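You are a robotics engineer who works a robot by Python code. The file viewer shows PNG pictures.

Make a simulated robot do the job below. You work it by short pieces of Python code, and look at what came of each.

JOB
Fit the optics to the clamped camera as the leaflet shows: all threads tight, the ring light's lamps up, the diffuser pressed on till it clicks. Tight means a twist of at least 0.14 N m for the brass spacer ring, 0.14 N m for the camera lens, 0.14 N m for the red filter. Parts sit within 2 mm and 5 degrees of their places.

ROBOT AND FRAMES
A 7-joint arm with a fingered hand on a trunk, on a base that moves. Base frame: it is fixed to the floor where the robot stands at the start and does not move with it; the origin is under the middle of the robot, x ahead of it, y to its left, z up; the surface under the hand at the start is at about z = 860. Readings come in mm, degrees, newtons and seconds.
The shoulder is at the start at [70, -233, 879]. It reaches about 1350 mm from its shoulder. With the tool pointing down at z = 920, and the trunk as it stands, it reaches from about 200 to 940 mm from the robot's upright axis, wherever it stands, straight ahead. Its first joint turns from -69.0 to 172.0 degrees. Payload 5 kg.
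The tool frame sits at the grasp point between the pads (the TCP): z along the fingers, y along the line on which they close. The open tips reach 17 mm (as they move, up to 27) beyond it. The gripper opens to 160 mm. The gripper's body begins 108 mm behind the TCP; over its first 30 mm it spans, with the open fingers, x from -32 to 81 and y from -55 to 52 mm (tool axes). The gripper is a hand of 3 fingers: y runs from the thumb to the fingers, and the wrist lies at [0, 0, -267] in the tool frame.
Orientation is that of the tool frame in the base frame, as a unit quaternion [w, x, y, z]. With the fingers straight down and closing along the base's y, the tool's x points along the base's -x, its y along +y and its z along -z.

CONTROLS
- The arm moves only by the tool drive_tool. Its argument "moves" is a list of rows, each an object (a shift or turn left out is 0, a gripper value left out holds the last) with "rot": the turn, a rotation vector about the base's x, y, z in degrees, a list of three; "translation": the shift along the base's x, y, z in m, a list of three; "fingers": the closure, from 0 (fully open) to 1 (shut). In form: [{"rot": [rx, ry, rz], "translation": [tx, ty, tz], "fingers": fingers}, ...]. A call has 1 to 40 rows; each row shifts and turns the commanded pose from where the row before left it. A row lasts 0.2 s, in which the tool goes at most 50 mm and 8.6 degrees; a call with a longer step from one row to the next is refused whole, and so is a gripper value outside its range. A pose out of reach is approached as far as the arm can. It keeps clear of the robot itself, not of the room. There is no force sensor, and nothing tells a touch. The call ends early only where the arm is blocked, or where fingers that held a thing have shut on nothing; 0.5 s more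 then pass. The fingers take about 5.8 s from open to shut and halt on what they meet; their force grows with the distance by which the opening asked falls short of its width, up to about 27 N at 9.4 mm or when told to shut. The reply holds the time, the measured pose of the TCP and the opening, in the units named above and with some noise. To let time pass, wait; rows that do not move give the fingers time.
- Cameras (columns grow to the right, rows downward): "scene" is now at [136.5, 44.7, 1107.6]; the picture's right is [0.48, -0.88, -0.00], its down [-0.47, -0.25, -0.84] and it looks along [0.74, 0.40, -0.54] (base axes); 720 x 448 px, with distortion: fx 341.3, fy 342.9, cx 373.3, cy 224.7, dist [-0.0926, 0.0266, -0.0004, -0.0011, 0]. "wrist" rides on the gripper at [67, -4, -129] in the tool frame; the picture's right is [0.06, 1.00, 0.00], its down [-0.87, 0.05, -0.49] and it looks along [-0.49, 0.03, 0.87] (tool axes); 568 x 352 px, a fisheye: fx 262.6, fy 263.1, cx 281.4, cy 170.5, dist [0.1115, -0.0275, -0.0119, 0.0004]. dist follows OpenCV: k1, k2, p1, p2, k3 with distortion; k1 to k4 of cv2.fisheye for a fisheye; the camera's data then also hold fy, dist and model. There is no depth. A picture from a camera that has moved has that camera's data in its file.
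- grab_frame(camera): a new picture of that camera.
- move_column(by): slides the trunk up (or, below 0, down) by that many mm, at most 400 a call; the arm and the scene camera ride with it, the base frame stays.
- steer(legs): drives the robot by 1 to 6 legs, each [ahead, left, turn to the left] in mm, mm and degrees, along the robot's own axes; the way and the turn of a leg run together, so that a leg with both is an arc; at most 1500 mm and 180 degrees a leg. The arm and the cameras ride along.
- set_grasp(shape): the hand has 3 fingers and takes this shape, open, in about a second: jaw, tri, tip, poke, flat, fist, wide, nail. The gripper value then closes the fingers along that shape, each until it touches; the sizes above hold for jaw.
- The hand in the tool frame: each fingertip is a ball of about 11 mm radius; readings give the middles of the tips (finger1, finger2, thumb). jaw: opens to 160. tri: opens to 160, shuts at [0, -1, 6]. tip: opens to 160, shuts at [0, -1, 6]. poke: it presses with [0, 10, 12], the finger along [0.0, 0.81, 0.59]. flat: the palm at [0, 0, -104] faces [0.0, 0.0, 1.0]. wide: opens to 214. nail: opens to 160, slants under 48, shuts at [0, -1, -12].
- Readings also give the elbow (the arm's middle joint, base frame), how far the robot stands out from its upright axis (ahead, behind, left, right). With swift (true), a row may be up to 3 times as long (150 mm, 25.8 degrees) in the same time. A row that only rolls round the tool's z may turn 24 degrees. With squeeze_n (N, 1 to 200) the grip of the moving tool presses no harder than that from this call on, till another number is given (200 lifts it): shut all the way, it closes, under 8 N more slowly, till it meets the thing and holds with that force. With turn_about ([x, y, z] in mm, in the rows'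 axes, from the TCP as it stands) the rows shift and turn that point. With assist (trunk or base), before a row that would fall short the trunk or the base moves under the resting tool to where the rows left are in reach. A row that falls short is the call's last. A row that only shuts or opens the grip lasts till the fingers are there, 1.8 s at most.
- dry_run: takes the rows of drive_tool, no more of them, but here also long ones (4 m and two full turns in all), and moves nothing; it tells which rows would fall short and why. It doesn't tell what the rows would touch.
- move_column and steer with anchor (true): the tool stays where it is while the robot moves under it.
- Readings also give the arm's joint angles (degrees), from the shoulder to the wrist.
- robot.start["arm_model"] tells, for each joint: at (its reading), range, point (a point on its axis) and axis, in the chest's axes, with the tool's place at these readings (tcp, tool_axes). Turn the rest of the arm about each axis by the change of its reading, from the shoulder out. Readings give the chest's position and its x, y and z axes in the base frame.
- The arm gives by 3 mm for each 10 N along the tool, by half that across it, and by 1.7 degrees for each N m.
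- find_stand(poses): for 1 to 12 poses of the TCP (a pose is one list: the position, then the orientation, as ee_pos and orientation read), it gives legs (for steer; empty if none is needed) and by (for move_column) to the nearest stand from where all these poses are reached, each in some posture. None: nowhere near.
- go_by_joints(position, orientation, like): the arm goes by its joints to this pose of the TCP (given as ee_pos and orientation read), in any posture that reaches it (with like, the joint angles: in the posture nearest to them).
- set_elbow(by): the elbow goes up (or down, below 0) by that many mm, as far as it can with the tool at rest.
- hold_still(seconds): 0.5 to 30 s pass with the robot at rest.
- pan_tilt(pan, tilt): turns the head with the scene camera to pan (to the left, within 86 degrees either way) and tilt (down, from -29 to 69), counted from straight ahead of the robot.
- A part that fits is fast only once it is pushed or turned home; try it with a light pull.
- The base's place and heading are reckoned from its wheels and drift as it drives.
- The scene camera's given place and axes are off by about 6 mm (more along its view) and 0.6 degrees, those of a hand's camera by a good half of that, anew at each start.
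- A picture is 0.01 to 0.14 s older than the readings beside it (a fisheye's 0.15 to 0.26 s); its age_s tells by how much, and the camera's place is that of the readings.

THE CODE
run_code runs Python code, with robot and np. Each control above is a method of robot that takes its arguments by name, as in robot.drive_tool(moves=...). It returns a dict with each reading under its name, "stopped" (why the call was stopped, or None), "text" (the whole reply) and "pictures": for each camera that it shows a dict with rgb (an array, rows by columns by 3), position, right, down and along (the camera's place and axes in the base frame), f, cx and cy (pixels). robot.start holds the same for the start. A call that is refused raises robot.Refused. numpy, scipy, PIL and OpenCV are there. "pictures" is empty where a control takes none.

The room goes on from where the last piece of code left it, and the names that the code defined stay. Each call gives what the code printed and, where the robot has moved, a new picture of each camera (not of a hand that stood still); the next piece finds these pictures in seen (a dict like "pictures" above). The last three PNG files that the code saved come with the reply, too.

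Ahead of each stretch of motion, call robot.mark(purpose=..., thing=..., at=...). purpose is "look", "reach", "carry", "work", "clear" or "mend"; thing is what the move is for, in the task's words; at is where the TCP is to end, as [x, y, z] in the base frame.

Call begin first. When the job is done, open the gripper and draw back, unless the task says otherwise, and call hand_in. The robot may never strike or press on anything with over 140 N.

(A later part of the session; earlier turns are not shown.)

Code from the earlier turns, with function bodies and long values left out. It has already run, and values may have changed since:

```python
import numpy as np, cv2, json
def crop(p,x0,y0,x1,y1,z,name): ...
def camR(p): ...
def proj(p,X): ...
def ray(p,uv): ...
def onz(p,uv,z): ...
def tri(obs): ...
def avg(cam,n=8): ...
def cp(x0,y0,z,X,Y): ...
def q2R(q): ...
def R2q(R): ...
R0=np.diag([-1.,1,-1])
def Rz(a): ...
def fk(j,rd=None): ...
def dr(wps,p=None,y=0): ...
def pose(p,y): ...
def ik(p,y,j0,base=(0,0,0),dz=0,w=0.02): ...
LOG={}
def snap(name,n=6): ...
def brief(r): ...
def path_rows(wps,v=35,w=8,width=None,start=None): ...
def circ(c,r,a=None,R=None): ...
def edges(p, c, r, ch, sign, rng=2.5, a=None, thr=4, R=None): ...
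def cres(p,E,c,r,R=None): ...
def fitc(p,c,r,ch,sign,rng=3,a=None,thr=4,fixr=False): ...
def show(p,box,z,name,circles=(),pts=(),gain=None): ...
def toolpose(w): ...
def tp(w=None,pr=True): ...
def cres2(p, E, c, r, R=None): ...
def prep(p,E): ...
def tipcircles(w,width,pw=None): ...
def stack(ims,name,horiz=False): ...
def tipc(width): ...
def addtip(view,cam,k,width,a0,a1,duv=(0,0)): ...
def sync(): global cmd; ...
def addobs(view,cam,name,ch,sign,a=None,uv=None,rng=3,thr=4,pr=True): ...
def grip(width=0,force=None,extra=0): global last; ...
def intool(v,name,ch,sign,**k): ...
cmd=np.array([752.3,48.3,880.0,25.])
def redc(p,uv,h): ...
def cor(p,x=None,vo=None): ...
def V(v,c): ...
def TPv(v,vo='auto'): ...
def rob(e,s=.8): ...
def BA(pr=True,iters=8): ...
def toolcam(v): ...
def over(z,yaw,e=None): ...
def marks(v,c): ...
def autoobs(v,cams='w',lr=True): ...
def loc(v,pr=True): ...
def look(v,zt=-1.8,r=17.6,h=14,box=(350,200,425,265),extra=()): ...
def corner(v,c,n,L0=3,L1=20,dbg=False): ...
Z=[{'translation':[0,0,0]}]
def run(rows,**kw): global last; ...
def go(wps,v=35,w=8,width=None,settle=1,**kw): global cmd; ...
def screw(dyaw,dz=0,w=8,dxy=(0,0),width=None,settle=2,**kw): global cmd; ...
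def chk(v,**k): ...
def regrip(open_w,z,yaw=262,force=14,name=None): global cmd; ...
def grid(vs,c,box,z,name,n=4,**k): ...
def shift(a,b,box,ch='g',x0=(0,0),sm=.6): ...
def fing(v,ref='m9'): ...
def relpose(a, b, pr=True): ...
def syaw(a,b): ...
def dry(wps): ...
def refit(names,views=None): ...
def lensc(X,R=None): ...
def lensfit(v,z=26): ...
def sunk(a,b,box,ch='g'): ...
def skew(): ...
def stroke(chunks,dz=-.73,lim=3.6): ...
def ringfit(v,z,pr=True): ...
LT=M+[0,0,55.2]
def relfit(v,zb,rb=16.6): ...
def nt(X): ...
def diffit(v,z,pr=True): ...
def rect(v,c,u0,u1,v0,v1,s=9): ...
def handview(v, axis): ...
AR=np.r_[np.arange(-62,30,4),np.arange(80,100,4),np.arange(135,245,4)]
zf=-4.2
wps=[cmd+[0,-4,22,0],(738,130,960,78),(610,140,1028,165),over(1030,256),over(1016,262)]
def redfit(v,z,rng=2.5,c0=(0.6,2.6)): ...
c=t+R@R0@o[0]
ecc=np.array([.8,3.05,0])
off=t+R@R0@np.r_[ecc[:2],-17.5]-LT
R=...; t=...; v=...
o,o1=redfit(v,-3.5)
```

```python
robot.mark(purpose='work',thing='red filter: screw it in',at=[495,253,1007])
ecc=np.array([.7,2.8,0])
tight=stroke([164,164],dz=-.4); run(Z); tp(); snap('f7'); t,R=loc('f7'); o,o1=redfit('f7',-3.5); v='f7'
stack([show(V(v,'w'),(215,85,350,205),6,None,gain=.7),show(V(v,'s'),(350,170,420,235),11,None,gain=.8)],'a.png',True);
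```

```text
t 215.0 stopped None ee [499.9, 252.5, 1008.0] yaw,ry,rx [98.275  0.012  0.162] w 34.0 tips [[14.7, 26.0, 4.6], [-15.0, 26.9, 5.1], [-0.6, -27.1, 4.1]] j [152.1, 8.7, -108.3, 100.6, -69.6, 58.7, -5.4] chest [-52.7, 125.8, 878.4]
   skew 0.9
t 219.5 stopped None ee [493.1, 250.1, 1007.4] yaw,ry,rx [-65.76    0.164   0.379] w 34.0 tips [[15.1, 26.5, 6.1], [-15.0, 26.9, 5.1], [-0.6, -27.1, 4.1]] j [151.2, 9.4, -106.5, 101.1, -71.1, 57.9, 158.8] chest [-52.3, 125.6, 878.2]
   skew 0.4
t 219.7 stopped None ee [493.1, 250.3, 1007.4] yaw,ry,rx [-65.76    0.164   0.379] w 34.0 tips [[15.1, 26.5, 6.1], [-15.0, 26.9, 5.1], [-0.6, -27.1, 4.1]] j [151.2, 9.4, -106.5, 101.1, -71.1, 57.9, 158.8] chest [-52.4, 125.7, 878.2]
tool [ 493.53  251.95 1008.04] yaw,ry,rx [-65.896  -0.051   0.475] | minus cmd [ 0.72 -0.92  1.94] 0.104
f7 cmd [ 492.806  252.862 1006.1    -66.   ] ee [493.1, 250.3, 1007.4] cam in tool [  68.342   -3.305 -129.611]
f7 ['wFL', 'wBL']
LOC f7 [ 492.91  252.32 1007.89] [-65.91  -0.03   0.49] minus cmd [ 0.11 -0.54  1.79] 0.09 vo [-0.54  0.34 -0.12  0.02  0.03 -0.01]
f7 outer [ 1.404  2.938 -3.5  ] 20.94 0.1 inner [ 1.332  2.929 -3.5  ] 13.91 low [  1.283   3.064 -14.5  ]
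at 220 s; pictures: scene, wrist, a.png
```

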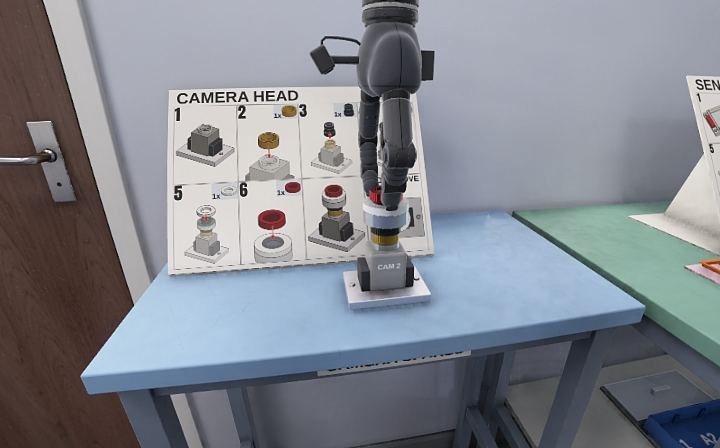

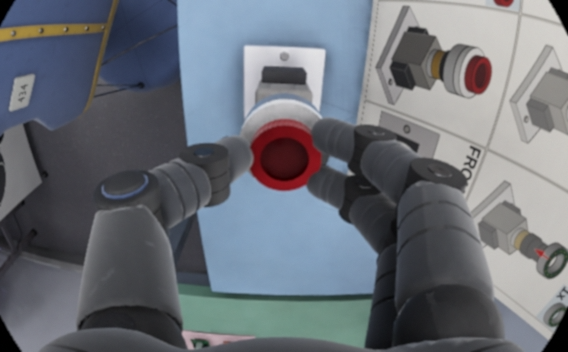

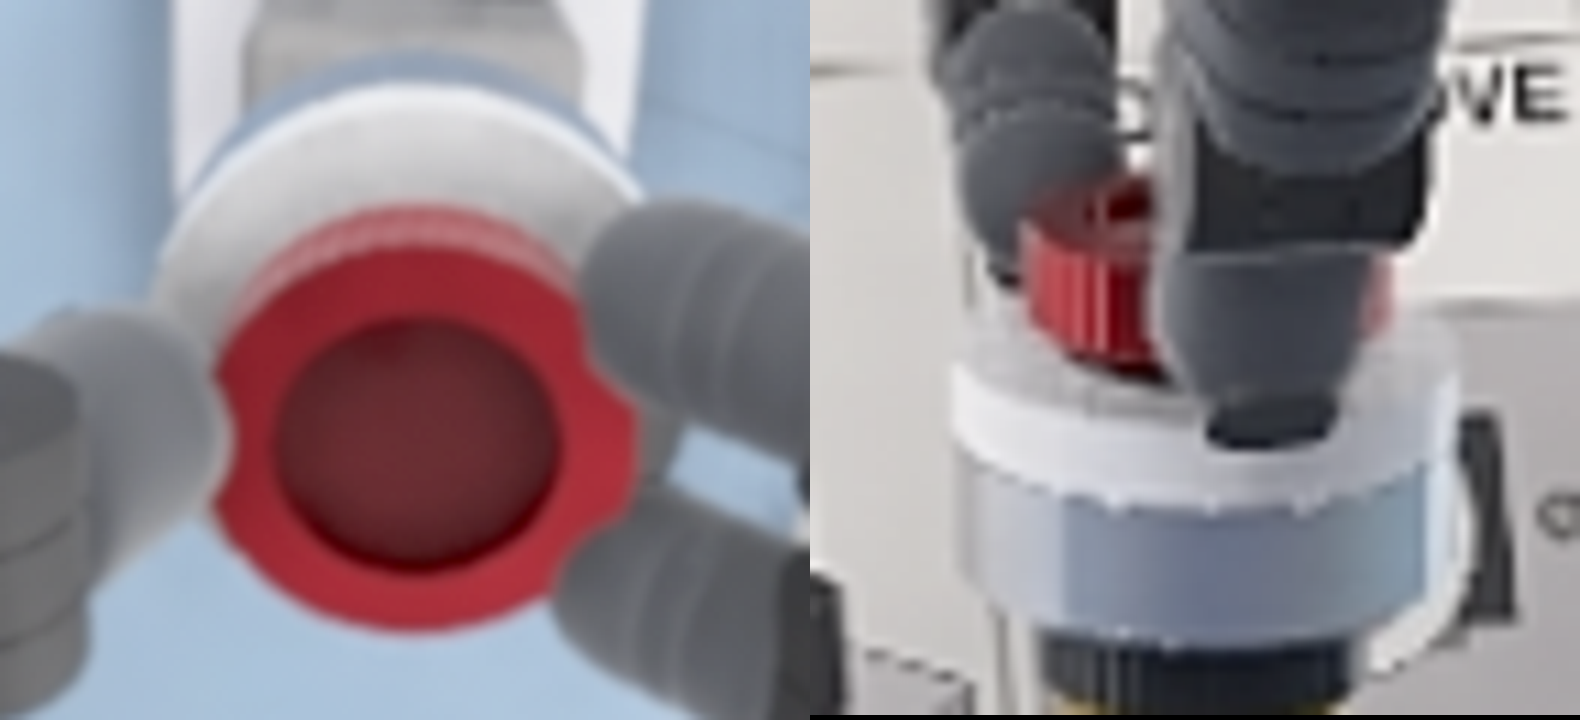

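```python
def regrip(open_w,z,yaw=262,force=14,name=None,up=0):
    global cmd
    tgt=over(z,yaw); d=tgt-cmd; d[2]-=up; n=int(np.ceil(abs(d[3])/23.5))
    rows=([{'translation':[0,0,up/1000]}] if up else [])+[{'fingers':1-open_w/160}]+[{'rot':[0,0,float(d[3]/n)]}]*n+[{'translation':[float(a)/1000 for a in d[:3]]}]+Z
    cmd=tgt; run(rows); snap(name); t,R=loc(name)
    e=(tgt[:3]-t)*.7
    run(([{'translation':list(e/1000)}] if np.linalg.norm(e)>.6 else [])+[{'fingers':1.0}]+Z,squeeze_n=force)
ecc=np.array([.3,1.7,0])
regrip(52,1008.2,force=16,name='f8',up=1.8); snap('f9'); loc('f9'); redfit('f9',-3.5)
sunk('f6','f8',(389,190,401,203),'red'); sunk('f6','f9',(389,190,401,203),'red')
grid(['f6','f8','f9'],'s',(360,175,412,222),10,'a.png',3,gain=.7)
```

```text
t 224.6 stopped None ee [496.1, 252.6, 1005.4] yaw,ry,rx [-97.866   0.312   0.184] w 52.6 tips [[15.0, 36.9, 6.1], [-15.4, 37.4, 5.2], [0.2, -38.7, 5.0]] j [169.0, 1.8, -132.5, 104.7, -24.3, 67.3, -147.7] chest [-51.4, 127.0, 877.4]
f8 cmd [ 494.241  253.762 1008.2    262.   ] ee [496.1, 252.6, 1005.4] cam in tool [  67.79    -6.351 -131.101]
f8 ['wFL', 'wBL', 'wLR']
LOC f8 [ 494.66  252.34 1007.44] [261.97   0.15   0.2 ] minus cmd [ 0.42 -1.42 -0.76] -0.03 vo [ 0.62 -1.41 -0.04 -0.09 -0.02  0.08]
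t 230.1 stopped None ee [496.3, 252.7, 1007.2] yaw,ry,rx [-97.952  -0.087   0.075] w 34.9 tips [[14.9, 28.5, 6.7], [-15.1, 30.0, 5.6], [0.0, -28.1, 4.5]] j [168.7, 2.1, -131.5, 104.6, -26.6, 67.0, -148.8] chest [-51.3, 127.0, 877.6]
f9 cmd [ 494.241  253.762 1008.2    262.   ] ee [496.3, 252.7, 1007.2] cam in tool [  67.12    -5.746 -128.706]
f9 ['wFL', 'wBL', 'wLR']
LOC f9 [ 494.63  253.99 1007.58] [261.9   -0.18   0.13] minus cmd [ 0.39  0.23 -0.62] -0.1 vo [-0.    0.8   0.75  0.03 -0.   -0.  ]
f9 outer [ 1.639  1.613 -3.5  ] 20.9 0.1 inner [ 1.541  1.687 -3.5  ] 13.91 low [  1.563   1.632 -14.5  ]
f6 f8 sunk mm [-1.17  0.78] 0.14
f6 f9 sunk mm [-0.86  0.82] 0.21
at 232 s; pictures: scene, wrist, a.png
```

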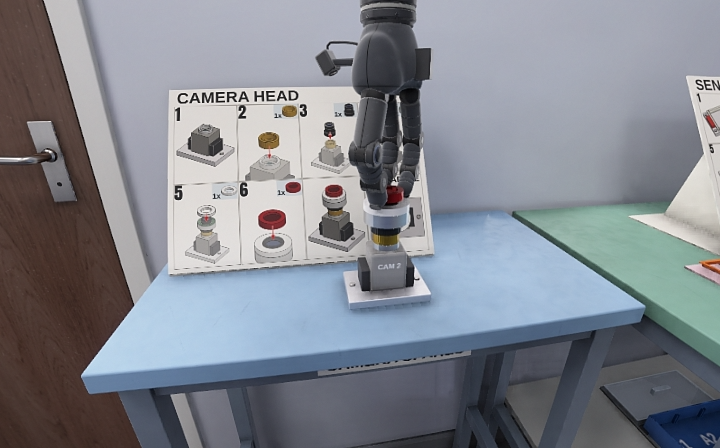

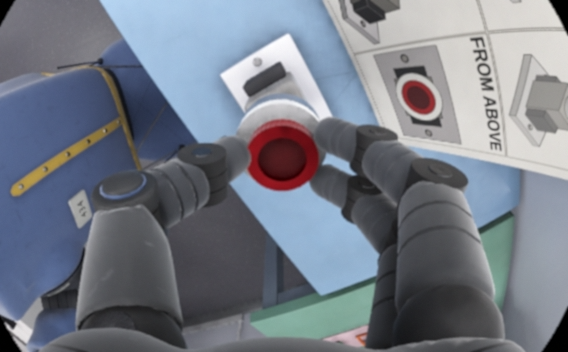

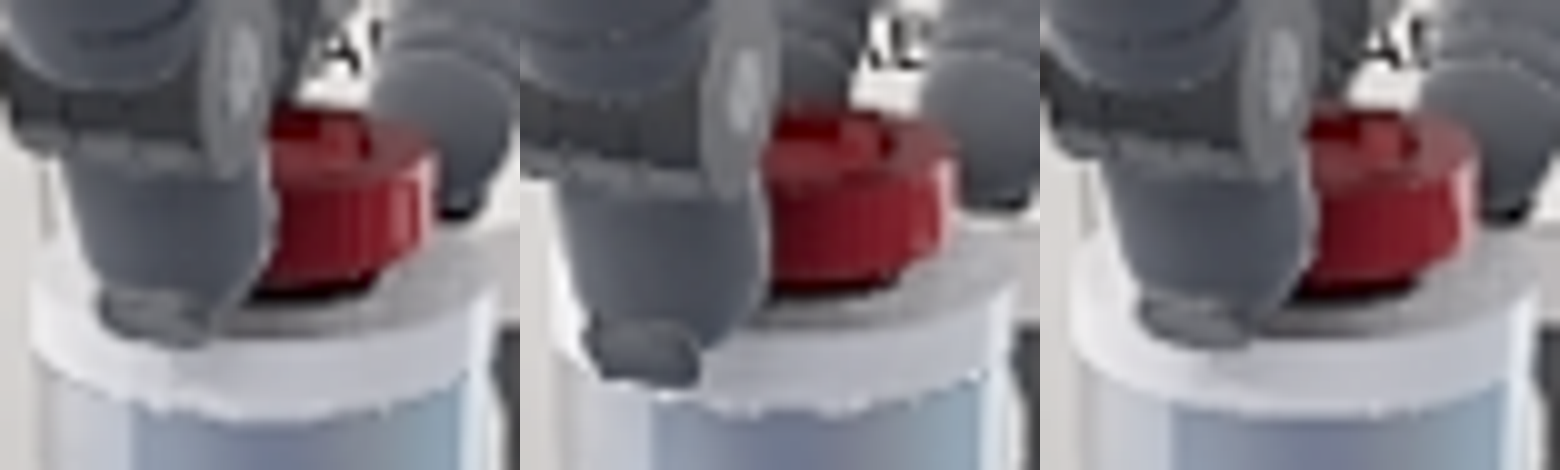

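```python
tight=stroke([58,58,58,58,48,48],dz=-.3,lim=3.8); print(tight,cmd)
if not tight:
    regrip(52,1008.0,force=20,name='f10',up=.3); snap('f11'); loc('f11'); redfit('f11',-4.2)
    sunk('f8','f10',(389,190,401,203),'red'); sunk('f6','f11',(389,190,401,203),'red')
    grid(['f6','f9','f11'],'s',(360,175,412,222),10,'a.png',3,gain=.7)
```

```text
t 235.4 stopped None ee [498.5, 254.3, 1008.2] yaw,ry,rx [-155.652   -0.345   -0.511] w 35.1 tips [[14.4, 27.9, 6.0], [-15.1, 30.0, 5.6], [0.0, -28.1, 4.5]] j [156.8, 7.1, -114.0, 101.5, -60.8, 61.4, -107.9] chest [-49.9, 126.1, 878.3]
   skew 2.1
t 237.2 stopped None ee [497.2, 252.9, 1008.0] yaw,ry,rx [146.393   0.099  -0.329] w 35.2 tips [[14.0, 28.8, 5.5], [-15.1, 30.0, 5.6], [0.0, -28.1, 4.5]] j [151.0, 8.5, -106.6, 99.9, -72.9, 58.2, -55.1] chest [-49.8, 125.6, 878.1]
   skew 1.2
t 239.2 stopped None ee [497.2, 250.3, 1007.8] yaw,ry,rx [88.543  0.572 -0.398] w 34.8 tips [[14.7, 27.7, 6.7], [-16.0, 28.2, 6.3], [0.1, -27.9, 5.2]] j [151.3, 8.7, -107.0, 100.1, -72.4, 58.6, 3.0] chest [-50.7, 125.2, 878.2]
   skew 0.5
t 241.1 stopped None ee [496.6, 250.1, 1008.6] yaw,ry,rx [30.74   0.533  0.21 ] w 35.4 tips [[14.7, 27.7, 6.7], [-16.0, 28.2, 6.3], [0.1, -27.9, 5.2]] j [151.6, 9.0, -107.4, 100.7, -70.7, 58.7, 62.0] chest [-51.4, 125.3, 877.8]
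   skew 0.5
t 242.7 stopped None ee [495.5, 251.1, 1006.4] yaw,ry,rx [-17.493   0.288   0.392] w 35.3 tips [[14.7, 27.7, 6.7], [-14.6, 29.8, 6.5], [0.1, -27.9, 5.2]] j [151.3, 9.3, -106.8, 100.8, -71.1, 58.3, 110.2] chest [-50.6, 125.8, 876.7]
   skew 2.1
t 244.4 stopped None ee [495.3, 255.2, 1008.1] yaw,ry,rx [-65.408  -0.117   0.606] w 34.8 tips [[14.7, 27.7, 6.7], [-14.6, 29.8, 6.5], [0.1, -27.9, 5.2]] j [150.6, 9.6, -105.5, 101.0, -71.8, 57.3, 158.5] chest [-50.3, 126.1, 877.2]
   skew 2.1
False [ 494.207  252.81  1007.9    -66.   ]
t 248.9 stopped None ee [495.3, 252.6, 1008.7] yaw,ry,rx [-97.542   0.14    0.334] w 52.7 tips [[15.1, 37.0, 6.1], [-15.4, 37.1, 5.8], [0.4, -37.5, 4.2]] j [169.2, 1.8, -132.6, 104.6, -24.0, 67.4, -147.9] chest [-50.8, 125.8, 876.8]
f10 cmd [ 494.241  253.762 1008.     262.   ] ee [495.3, 252.6, 1008.7] cam in tool [  66.971   -5.051 -129.121]
f10 ['wFL', 'wBL', 'wLR']
LOC f10 [ 494.67  252.98 1008.72] [262.16  -0.1    0.44] minus cmd [ 0.43 -0.78  0.72] 0.16 vo [ 0.21  0.01  0.04  0.06 -0.05 -0.22]
t 250.8 stopped None ee [494.9, 253.6, 1006.5] yaw,ry,rx [-97.791   0.215   0.421] w 33.7 tips [[14.9, 26.0, 6.3], [-15.5, 27.0, 5.4], [-0.3, -26.7, 4.4]] j [168.5, 2.2, -131.3, 104.5, -26.4, 67.1, -148.8] chest [-51.8, 125.9, 878.8]
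f11 cmd [ 494.241  253.762 1008.     262.   ] ee [494.9, 253.6, 1006.5] cam in tool [  68.643   -5.547 -130.614]
f11 ['wFL', 'wBL', 'wLR']
LOC f11 [ 494.08  254.74 1008.31] [262.19   0.02   0.28] minus cmd [-0.17  0.98  0.31] 0.19 vo [ 0.06 -0.36  0.04 -0.01 -0.01 -0.03]
f11 outer [ 1.918  2.235 -4.2  ] 20.87 0.1 inner [ 1.902  2.277 -4.2  ] 13.9 low [  1.934   2.267 -15.2  ]
f8 f10 sunk mm [-0.4   0.69] 0.27
f6 f11 sunk mm [-1.73  1.78] 0.27
at 251 s; pictures: scene, wrist, a.png
```

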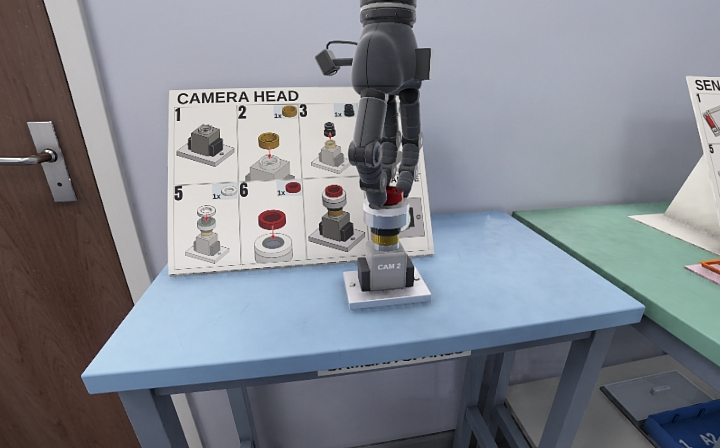

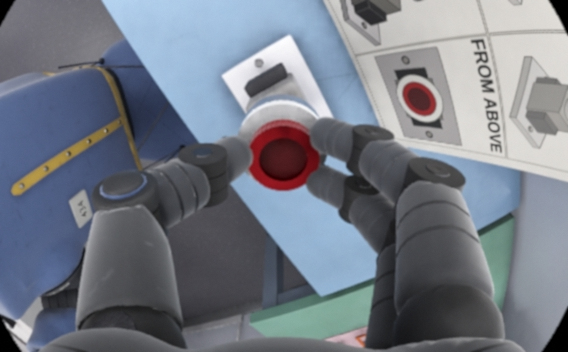

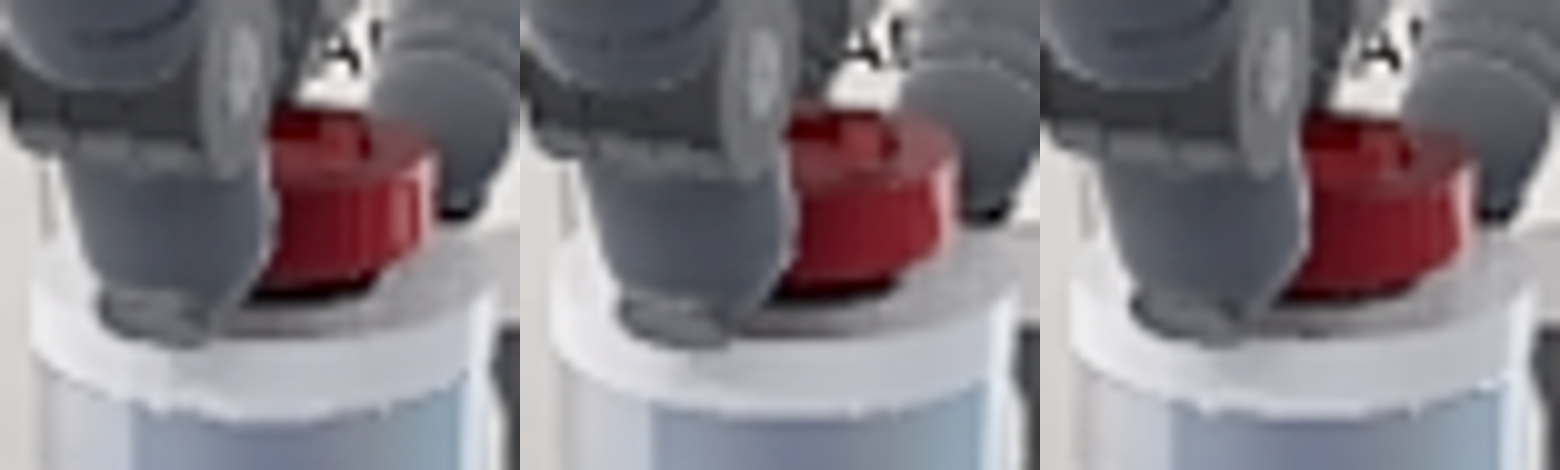

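```python
cmd[:3]+=[0,.8,.3]
screw(-41,-.2,dxy=(0,-.8),w=8.3,settle=0); print(skew())
tight=skew()>3.8 or stroke([41]*7,dz=-.5,lim=3.8); print(tight,cmd)
if tight:
    run(Z*1); tp(); snap('f12'); loc('f12'); grid(['f11','f12'],'w',(200,100,370,230),4.5,'a.png',3,gain=.7)
```

```text
t 252.3 stopped None ee [495.3, 253.0, 1008.3] yaw,ry,rx [-139.036    0.08     0.215] w 32.4 tips [[14.9, 26.0, 6.3], [-15.5, 27.0, 5.4], [-0.2, -26.8, 4.9]] j [158.6, 7.0, -116.6, 102.4, -55.4, 62.7, -121.8] chest [-51.3, 126.0, 879.2]
1.0
t 253.7 stopped None ee [499.0, 256.0, 1008.5] yaw,ry,rx [-179.885   -0.229    0.115] w 32.9 tips [[14.9, 26.0, 6.3], [-15.5, 27.0, 5.4], [0.1, -25.8, 4.4]] j [154.2, 8.1, -110.7, 101.2, -65.5, 59.8, -85.3] chest [-51.7, 127.4, 878.6]
   skew 1.0
t 255.1 stopped None ee [498.1, 252.8, 1008.1] yaw,ry,rx [139.25    0.04   -0.107] w 32.9 tips [[14.9, 26.0, 6.3], [-15.5, 27.0, 5.4], [0.0, -27.1, 3.2]] j [152.2, 8.5, -108.1, 100.5, -70.1, 58.8, -46.5] chest [-51.3, 127.1, 878.3]
   skew 1.0
t 256.5 stopped None ee [498.8, 251.4, 1007.1] yaw,ry,rx [98.027  0.323 -0.023] w 32.9 tips [[15.1, 24.8, 5.5], [-14.4, 25.4, 5.9], [0.0, -27.1, 3.2]] j [152.0, 8.6, -108.1, 100.5, -70.3, 58.7, -5.5] chest [-51.7, 127.1, 878.5]
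   skew 0.6
t 257.9 stopped None ee [496.7, 250.8, 1007.5] yaw,ry,rx [57.23   0.046 -0.155] w 32.1 tips [[15.1, 24.8, 5.5], [-14.4, 25.4, 5.9], [0.1, -27.7, 4.7]] j [151.4, 8.9, -107.0, 100.5, -71.7, 58.2, 34.9] chest [-51.8, 127.2, 878.4]
   skew 0.6
t 259.3 stopped None ee [496.1, 251.2, 1007.2] yaw,ry,rx [15.871  0.227 -0.032] w 31.8 tips [[15.1, 24.8, 5.5], [-14.4, 25.4, 5.9], [-0.2, -27.5, 5.3]] j [151.7, 8.9, -107.3, 100.6, -71.1, 58.6, 76.4] chest [-50.6, 124.5, 876.6]
   skew 0.6
t 260.9 stopped None ee [494.6, 251.1, 1007.7] yaw,ry,rx [-24.959   0.423   0.211] w 32.7 tips [[14.7, 25.5, 5.5], [-14.7, 27.5, 5.6], [-0.7, -27.0, 4.5]] j [151.9, 9.1, -107.6, 100.9, -70.2, 58.8, 117.8] chest [-50.9, 124.7, 877.1]
   skew 2.0
t 262.6 stopped None ee [493.2, 252.6, 1007.5] yaw,ry,rx [-65.918  -0.125   0.192] w 32.0 tips [[14.7, 25.5, 5.5], [-14.7, 27.5, 5.6], [-0.7, -27.0, 4.5]] j [150.0, 9.4, -104.6, 100.6, -74.1, 56.9, 157.7] chest [-50.8, 124.6, 876.3]
   skew 2.0
False [ 494.207  252.81  1007.6    -66.   ]
at 263 s; pictures: scene, wrist
```

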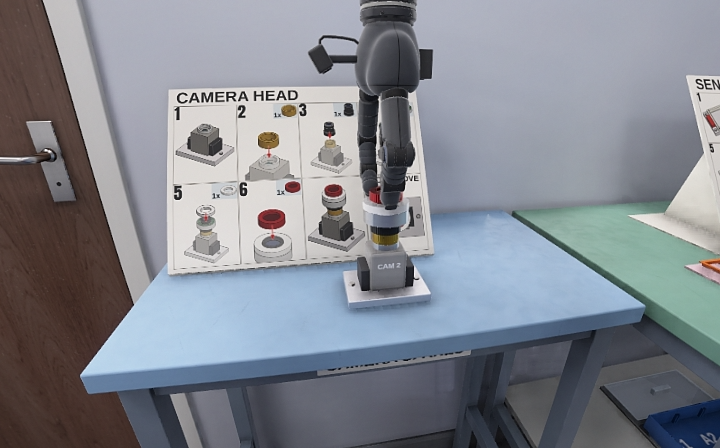

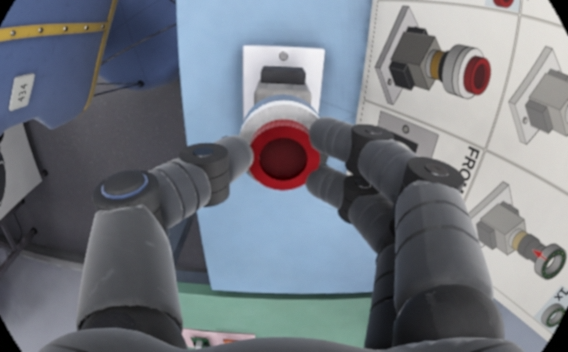

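```python
regrip(52,1007.5,yaw=150,force=20,name='f13'); snap('f14'); t,R=loc('f14'); sk0=skew()
tight=stroke([50,25,25,22,22,22,22,22],dz=-.2,lim=max(sk0,1.5)+2.2)
print(tight,cmd)
run(Z*1); tp(); snap('f15'); loc('f15'); grid(['f14','f15'],'w',(200,100,370,230),4.5,'a.png',3,gain=.7)
grid(['f14','f15'],'s',(345,170,425,240),9,'b.png',3,gain=.8)
```

```text
t 266.4 stopped None ee [496.9, 254.4, 1006.5] yaw,ry,rx [150.344   0.029  -0.111] w 52.6 tips [[15.0, 37.7, 6.3], [-15.6, 37.5, 5.3], [-0.9, -38.0, 4.8]] j [169.0, 1.5, -132.5, 104.4, -24.7, 67.4, -36.3] chest [-51.2, 127.0, 877.4]
f13 cmd [ 496.992  254.55  1007.5    150.   ] ee [496.9, 254.4, 1006.5] cam in tool [  65.675   -3.965 -129.474]
f13 ['wFR', 'wBL', 'wBR']
LOC f13 [ 496.67  254.24 1006.9 ] [150.31   0.08  -0.29] minus cmd [-0.32 -0.31 -0.6 ] 0.31 vo [ 1.03 -0.42 -0.03 -0.01 -0.05  0.03]
t 271.7 stopped None ee [497.2, 254.4, 1006.4] yaw,ry,rx [150.093   0.199  -0.303] w 35.3 tips [[15.5, 28.9, 7.6], [-15.1, 29.1, 5.6], [0.5, -27.5, 4.1]] j [169.0, 1.3, -132.5, 104.3, -24.8, 67.6, -36.3] chest [-51.0, 127.1, 877.4]
f14 cmd [ 496.992  254.55  1007.5    150.   ] ee [497.2, 254.4, 1006.4] cam in tool [  65.49    -3.772 -129.452]
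f14 ['wFR', 'wBL', 'wBR']
LOC f14 [ 496.22  254.24 1006.97] [150.11   0.21  -0.46] minus cmd [-0.77 -0.31 -0.53] 0.11 vo [ 0.48 -0.35  0.18 -0.01 -0.02  0.01]
t 275.2 stopped None ee [497.7, 252.3, 1007.2] yaw,ry,rx [100.302   0.455  -0.366] w 35.3 tips [[15.1, 28.0, 5.7], [-15.1, 29.1, 5.6], [0.5, -27.5, 4.1]] j [156.5, 7.2, -114.3, 101.3, -61.0, 62.2, -4.4] chest [-51.9, 126.0, 877.5]
   skew 1.1
t 276.5 stopped None ee [497.5, 252.6, 1007.2] yaw,ry,rx [75.619  0.804  0.101] w 35.2 tips [[15.1, 28.0, 5.7], [-15.1, 29.1, 5.6], [0.5, -27.5, 4.1]] j [153.4, 8.3, -110.1, 100.7, -67.1, 60.1, 18.2] chest [-51.9, 126.1, 877.5]
   skew 1.1
t 277.7 stopped None ee [497.9, 252.8, 1008.2] yaw,ry,rx [50.67   0.561  0.115] w 34.7 tips [[15.2, 29.5, 6.4], [-15.7, 27.9, 5.9], [0.5, -27.5, 4.1]] j [151.3, 8.8, -107.0, 100.3, -71.5, 58.4, 41.4] chest [-50.6, 126.8, 878.1]
   skew -1.6
t 278.6 stopped None ee [499.1, 252.8, 1008.6] yaw,ry,rx [28.961  0.201  0.777] w 34.7 tips [[15.2, 29.5, 6.4], [-15.0, 28.2, 6.6], [0.5, -27.5, 4.1]] j [150.7, 9.4, -106.2, 100.5, -71.9, 57.7, 63.3] chest [-49.5, 126.5, 877.3]
   skew -1.3
t 279.6 stopped None ee [497.6, 250.7, 1008.9] yaw,ry,rx [6.765 0.162 0.794] w 35.1 tips [[15.2, 29.5, 6.4], [-14.9, 28.5, 7.8], [0.5, -27.5, 4.1]] j [150.8, 9.7, -106.3, 100.9, -71.4, 57.7, 85.9] chest [-50.6, 126.1, 878.8]
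   skew -1.0
t 280.5 stopped None ee [496.7, 250.9, 1008.1] yaw,ry,rx [-15.288   0.166   0.485] w 35.1 tips [[15.2, 29.5, 6.4], [-14.9, 28.5, 7.8], [0.5, -27.5, 4.1]] j [151.1, 9.5, -106.5, 100.9, -71.3, 58.0, 108.0] chest [-50.8, 126.1, 878.6]
   skew -1.0
t 281.5 stopped None ee [494.2, 252.8, 1007.7] yaw,ry,rx [-37.341  -0.075   0.58 ] w 35.1 tips [[14.7, 28.4, 7.1], [-15.1, 30.5, 7.3], [0.5, -27.5, 4.1]] j [151.0, 9.4, -106.2, 101.0, -71.4, 57.7, 130.3] chest [-51.1, 126.1, 878.4]
   skew 2.1
t 282.5 stopped None ee [495.6, 249.3, 1008.0] yaw,ry,rx [-59.331  -0.539   0.484] w 35.1 tips [[14.7, 29.5, 6.6], [-15.2, 30.0, 5.8], [0.5, -27.5, 4.1]] j [151.2, 9.4, -106.3, 101.0, -71.7, 57.5, 151.9] chest [-51.1, 125.0, 877.8]
   skew 0.5
False [ 494.26   252.638 1007.3    -60.   ]
t 282.8 stopped None ee [495.6, 249.4, 1008.1] yaw,ry,rx [-59.332  -0.483   0.384] w 35.1 tips [[14.7, 29.5, 6.6], [-15.2, 30.0, 5.8], [0.5, -27.5, 4.1]] j [151.1, 9.4, -106.3, 100.9, -71.8, 57.5, 151.9] chest [-51.2, 125.1, 877.8]
tool [ 494.91  250.53 1008.77] yaw,ry,rx [-59.405  -0.296   0.341] | minus cmd [ 0.65 -2.11  1.47] 0.595
f15 cmd [ 494.26   252.638 1007.3    -60.   ] ee [495.6, 249.4, 1008.1] cam in tool [  68.2     -3.513 -129.744]
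f15 ['wFL', 'wBL']
LOC f15 [ 495.58  250.89 1008.81] [-59.41  -0.33   0.36] minus cmd [ 1.32 -1.74  1.51] 0.59 vo [ 0.61  0.33  0.03  0.02 -0.03 -0.  ]
at 283 s; pictures: scene, wrist, a.png, b.png
```

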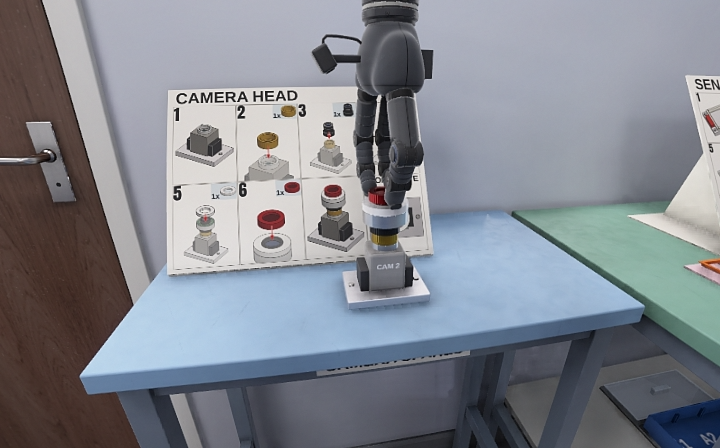

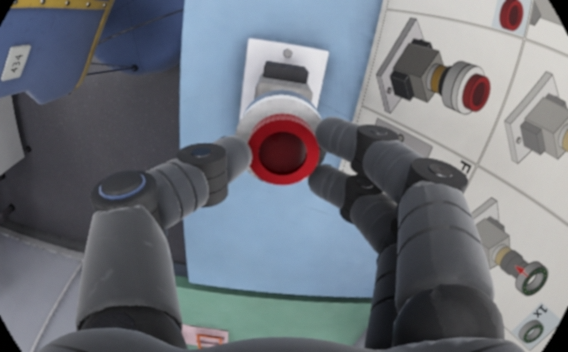

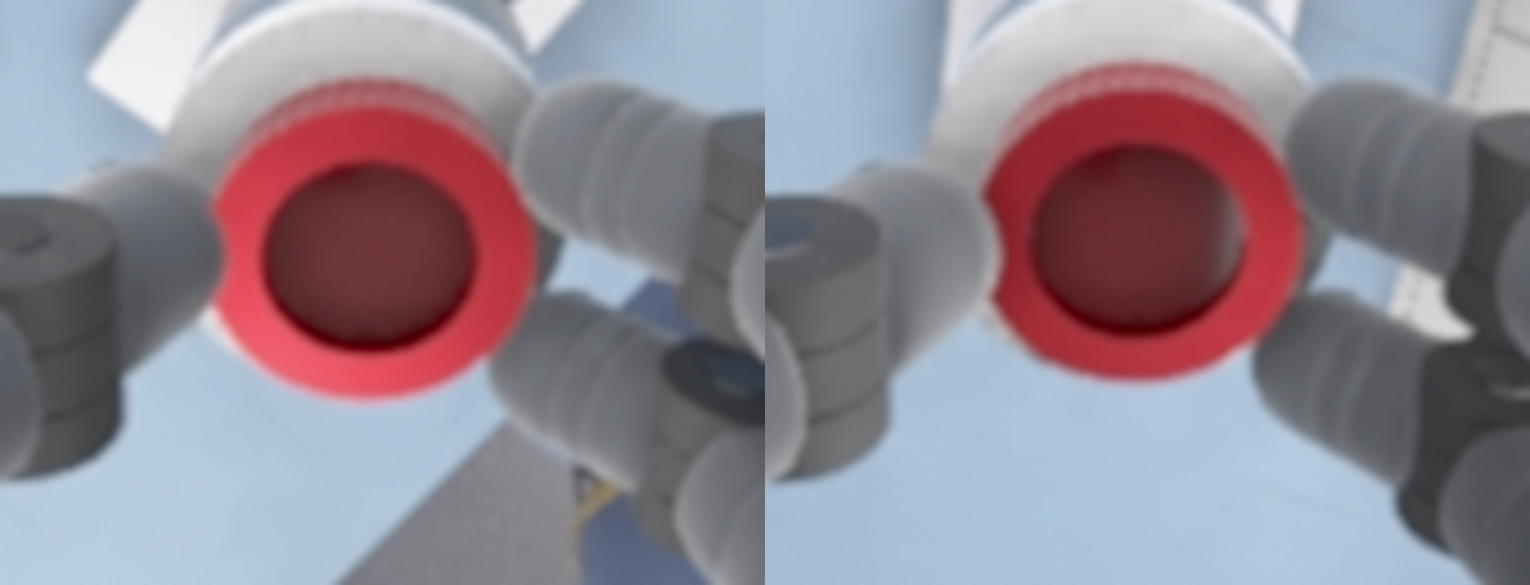

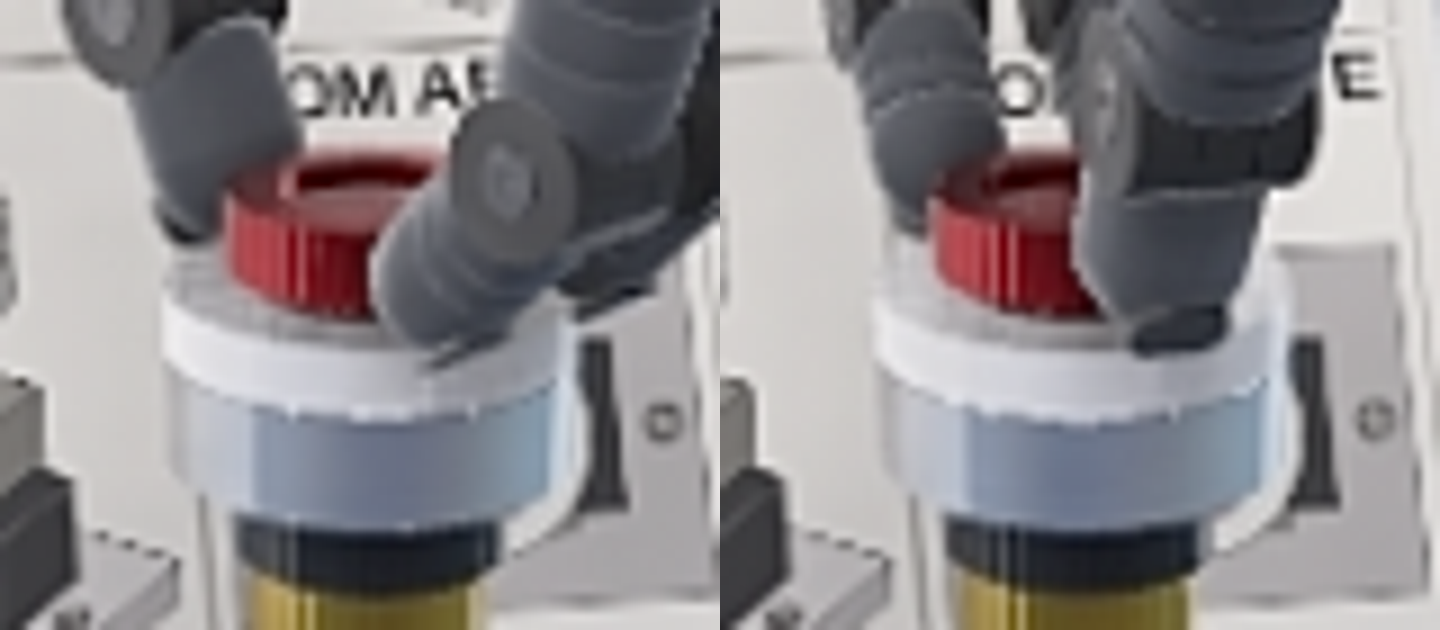

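```python
robot.mark(purpose='mend',thing='red filter: grip clear of the diffuser to tighten it',at=[497,252,1009])
regrip(50,1009.3,yaw=70,force=22,name='f16',up=1.5); snap('f17'); t,R=loc('f17'); sk0=skew(); redfit('f17',-6.5)
grid(['f16','f17'],'w',(200,100,370,230),4.5,'a.png',3,gain=.7)
grid(['f16','f17'],'s',(345,170,425,240),9,'b.png',3,gain=.8)
```

```text
t 286.2 stopped None ee [497.6, 251.8, 1009.0] yaw,ry,rx [70.369 -0.132 -0.187] w 49.6 tips [[15.6, 36.2, 5.6], [-15.4, 36.3, 6.7], [0.5, -36.5, 4.2]] j [163.8, 4.7, -124.0, 103.2, -42.6, 65.4, 34.5] chest [-51.8, 125.3, 878.5]
f16 cmd [ 497.377  252.365 1009.3     70.   ] ee [497.6, 251.8, 1009.0] cam in tool [  65.402   -3.049 -129.74 ]
f16 ['wFL', 'wFR', 'wBR']
LOC f16 [ 496.06  253.81 1009.73] [70.25  0.01 -0.19] minus cmd [-1.32  1.44  0.43] 0.25 vo [-1.    0.23  0.04  0.01  0.05 -0.  ]
t 288.1 stopped None ee [498.3, 250.3, 1009.6] yaw,ry,rx [70.369 -0.16  -0.028] w 31.5 tips [[14.7, 25.3, 5.6], [-15.2, 26.6, 7.1], [0.4, -26.8, 4.5]] j [163.0, 5.2, -123.0, 103.1, -44.8, 65.0, 33.2] chest [-51.5, 125.1, 878.1]
f17 cmd [ 497.377  252.365 1009.3     70.   ] ee [498.3, 250.3, 1009.6] cam in tool [  65.935   -2.559 -128.825]
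f17 ['wFR', 'wBR']
LOC f17 [ 497.07  251.86 1009.1 ] [70.3  -0.08 -0.14] minus cmd [-0.31 -0.5  -0.2 ] 0.3 vo [-0.12  0.34 -0.17  0.01  0.01  0.  ]
f17 outer [ 1.392  1.887 -6.5  ] 20.8 0.1 inner [ 1.308  1.871 -6.5  ] 13.88 low [  1.365   1.91  -17.5  ]
at 288 s; pictures: scene, wrist, a.png, b.png
```

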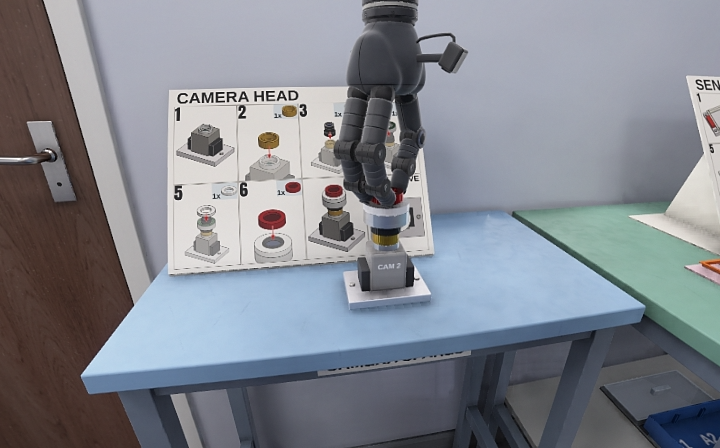

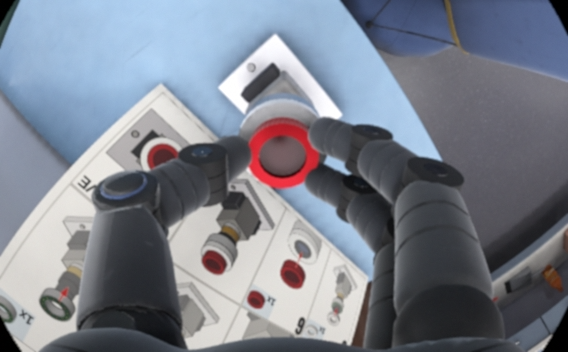

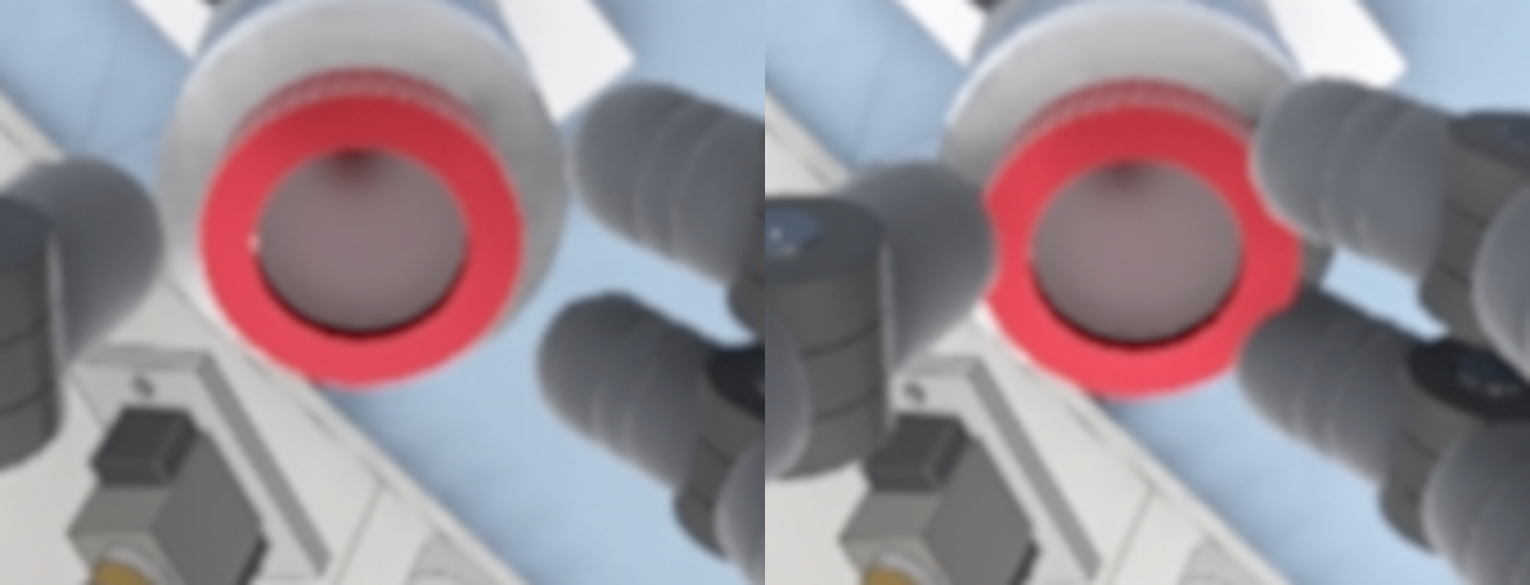

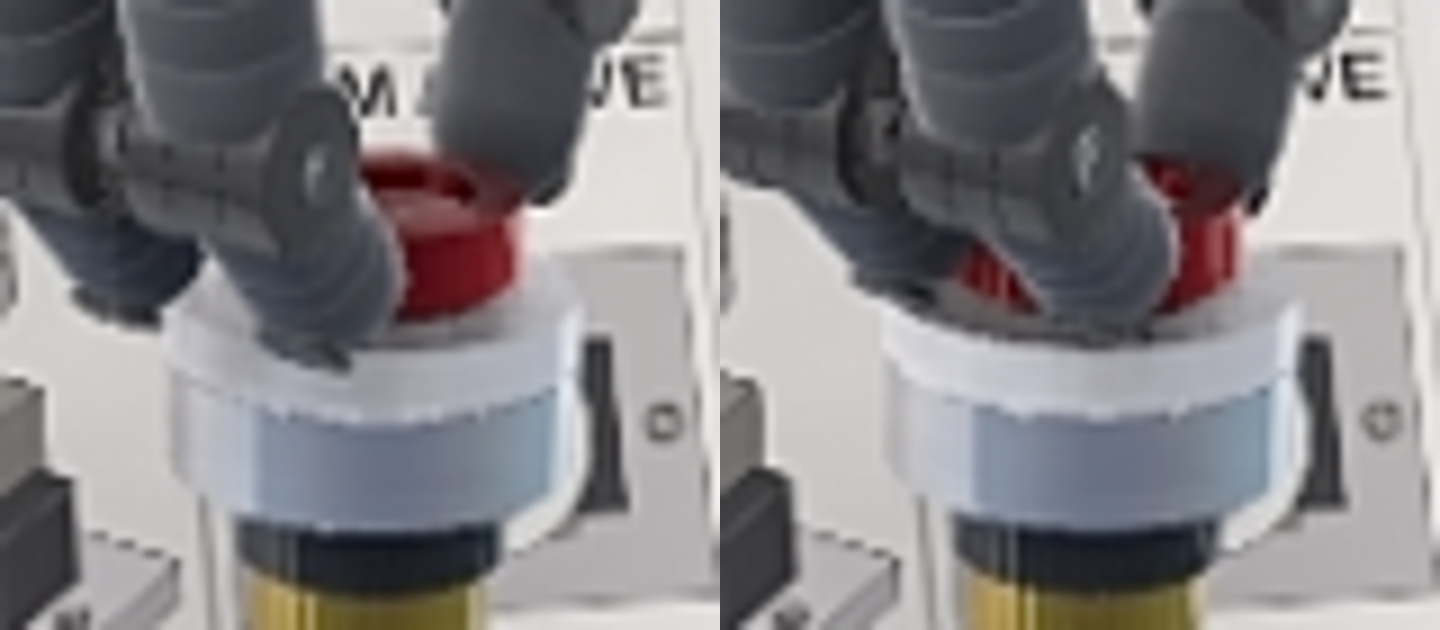

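```python
robot.mark(purpose='work',thing='red filter: final tightening',at=[496,252,1009])
for k in range(8):
    screw(-15,-.1,w=5,settle=0); print('   skew',round(skew(),1))
    if skew()>5: break
run(Z*1); tp(); snap('f18'); loc('f18'); grid(['f17','f18'],'w',(200,100,370,230),4.5,'a.png',3,gain=.7)
grid(['f17','f18'],'s',(345,170,425,240),9,'b.png',3,gain=.8)
```

```text
t 289.1 stopped None ee [496.1, 249.3, 1010.2] yaw,ry,rx [56.051 -0.303  0.161] w 30.5 tips [[15.2, 22.8, 6.5], [-15.6, 27.4, 7.5], [0.2, -27.3, 4.0]] j [158.2, 7.4, -116.1, 102.3, -57.1, 62.3, 41.9] chest [-53.1, 124.6, 877.8]
   skew 4.6
t 290.0 stopped None ee [496.8, 248.2, 1009.4] yaw,ry,rx [41.327  0.026 -0.255] w 31.6 tips [[14.9, 24.6, 5.7], [-15.5, 26.7, 6.8], [0.2, -27.3, 4.0]] j [156.6, 7.6, -113.9, 101.6, -61.5, 61.7, 54.5] chest [-52.7, 125.0, 877.8]
   skew 2.1
t 291.0 stopped None ee [492.9, 248.5, 1009.4] yaw,ry,rx [26.488 -0.053 -0.223] w 32.0 tips [[14.7, 21.0, 5.3], [-15.8, 29.6, 6.7], [0.1, -25.7, 4.1]] j [155.2, 8.3, -111.8, 101.6, -64.4, 60.8, 68.4] chest [-52.7, 125.4, 877.8]
   skew 8.6
t 291.2 stopped None ee [492.9, 248.5, 1009.4] yaw,ry,rx [26.488 -0.053 -0.223] w 32.0 tips [[14.7, 21.0, 5.3], [-15.8, 29.6, 6.7], [0.1, -25.7, 4.1]] j [155.2, 8.3, -111.8, 101.6, -64.4, 60.8, 68.4] chest [-52.7, 125.2, 877.8]
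tool [ 492.34  248.77 1009.84] yaw,ry,rx [26.266  0.12  -0.074] | minus cmd [-3.99 -2.79  0.84] 1.266
f18 cmd [ 496.329  251.56  1009.      25.   ] ee [492.9, 248.5, 1009.4] cam in tool [  67.197   -3.726 -129.525]
f18 ['wFL', 'wFR', 'wLR']
LOC f18 [ 492.3   249.04 1009.95] [26.26  0.12 -0.06] minus cmd [-4.03 -2.52  0.95] 1.26 vo [-0.05  0.24  0.1   0.02 -0.   -0.01]
at 291 s; pictures: scene, wrist, a.png, b.png
```

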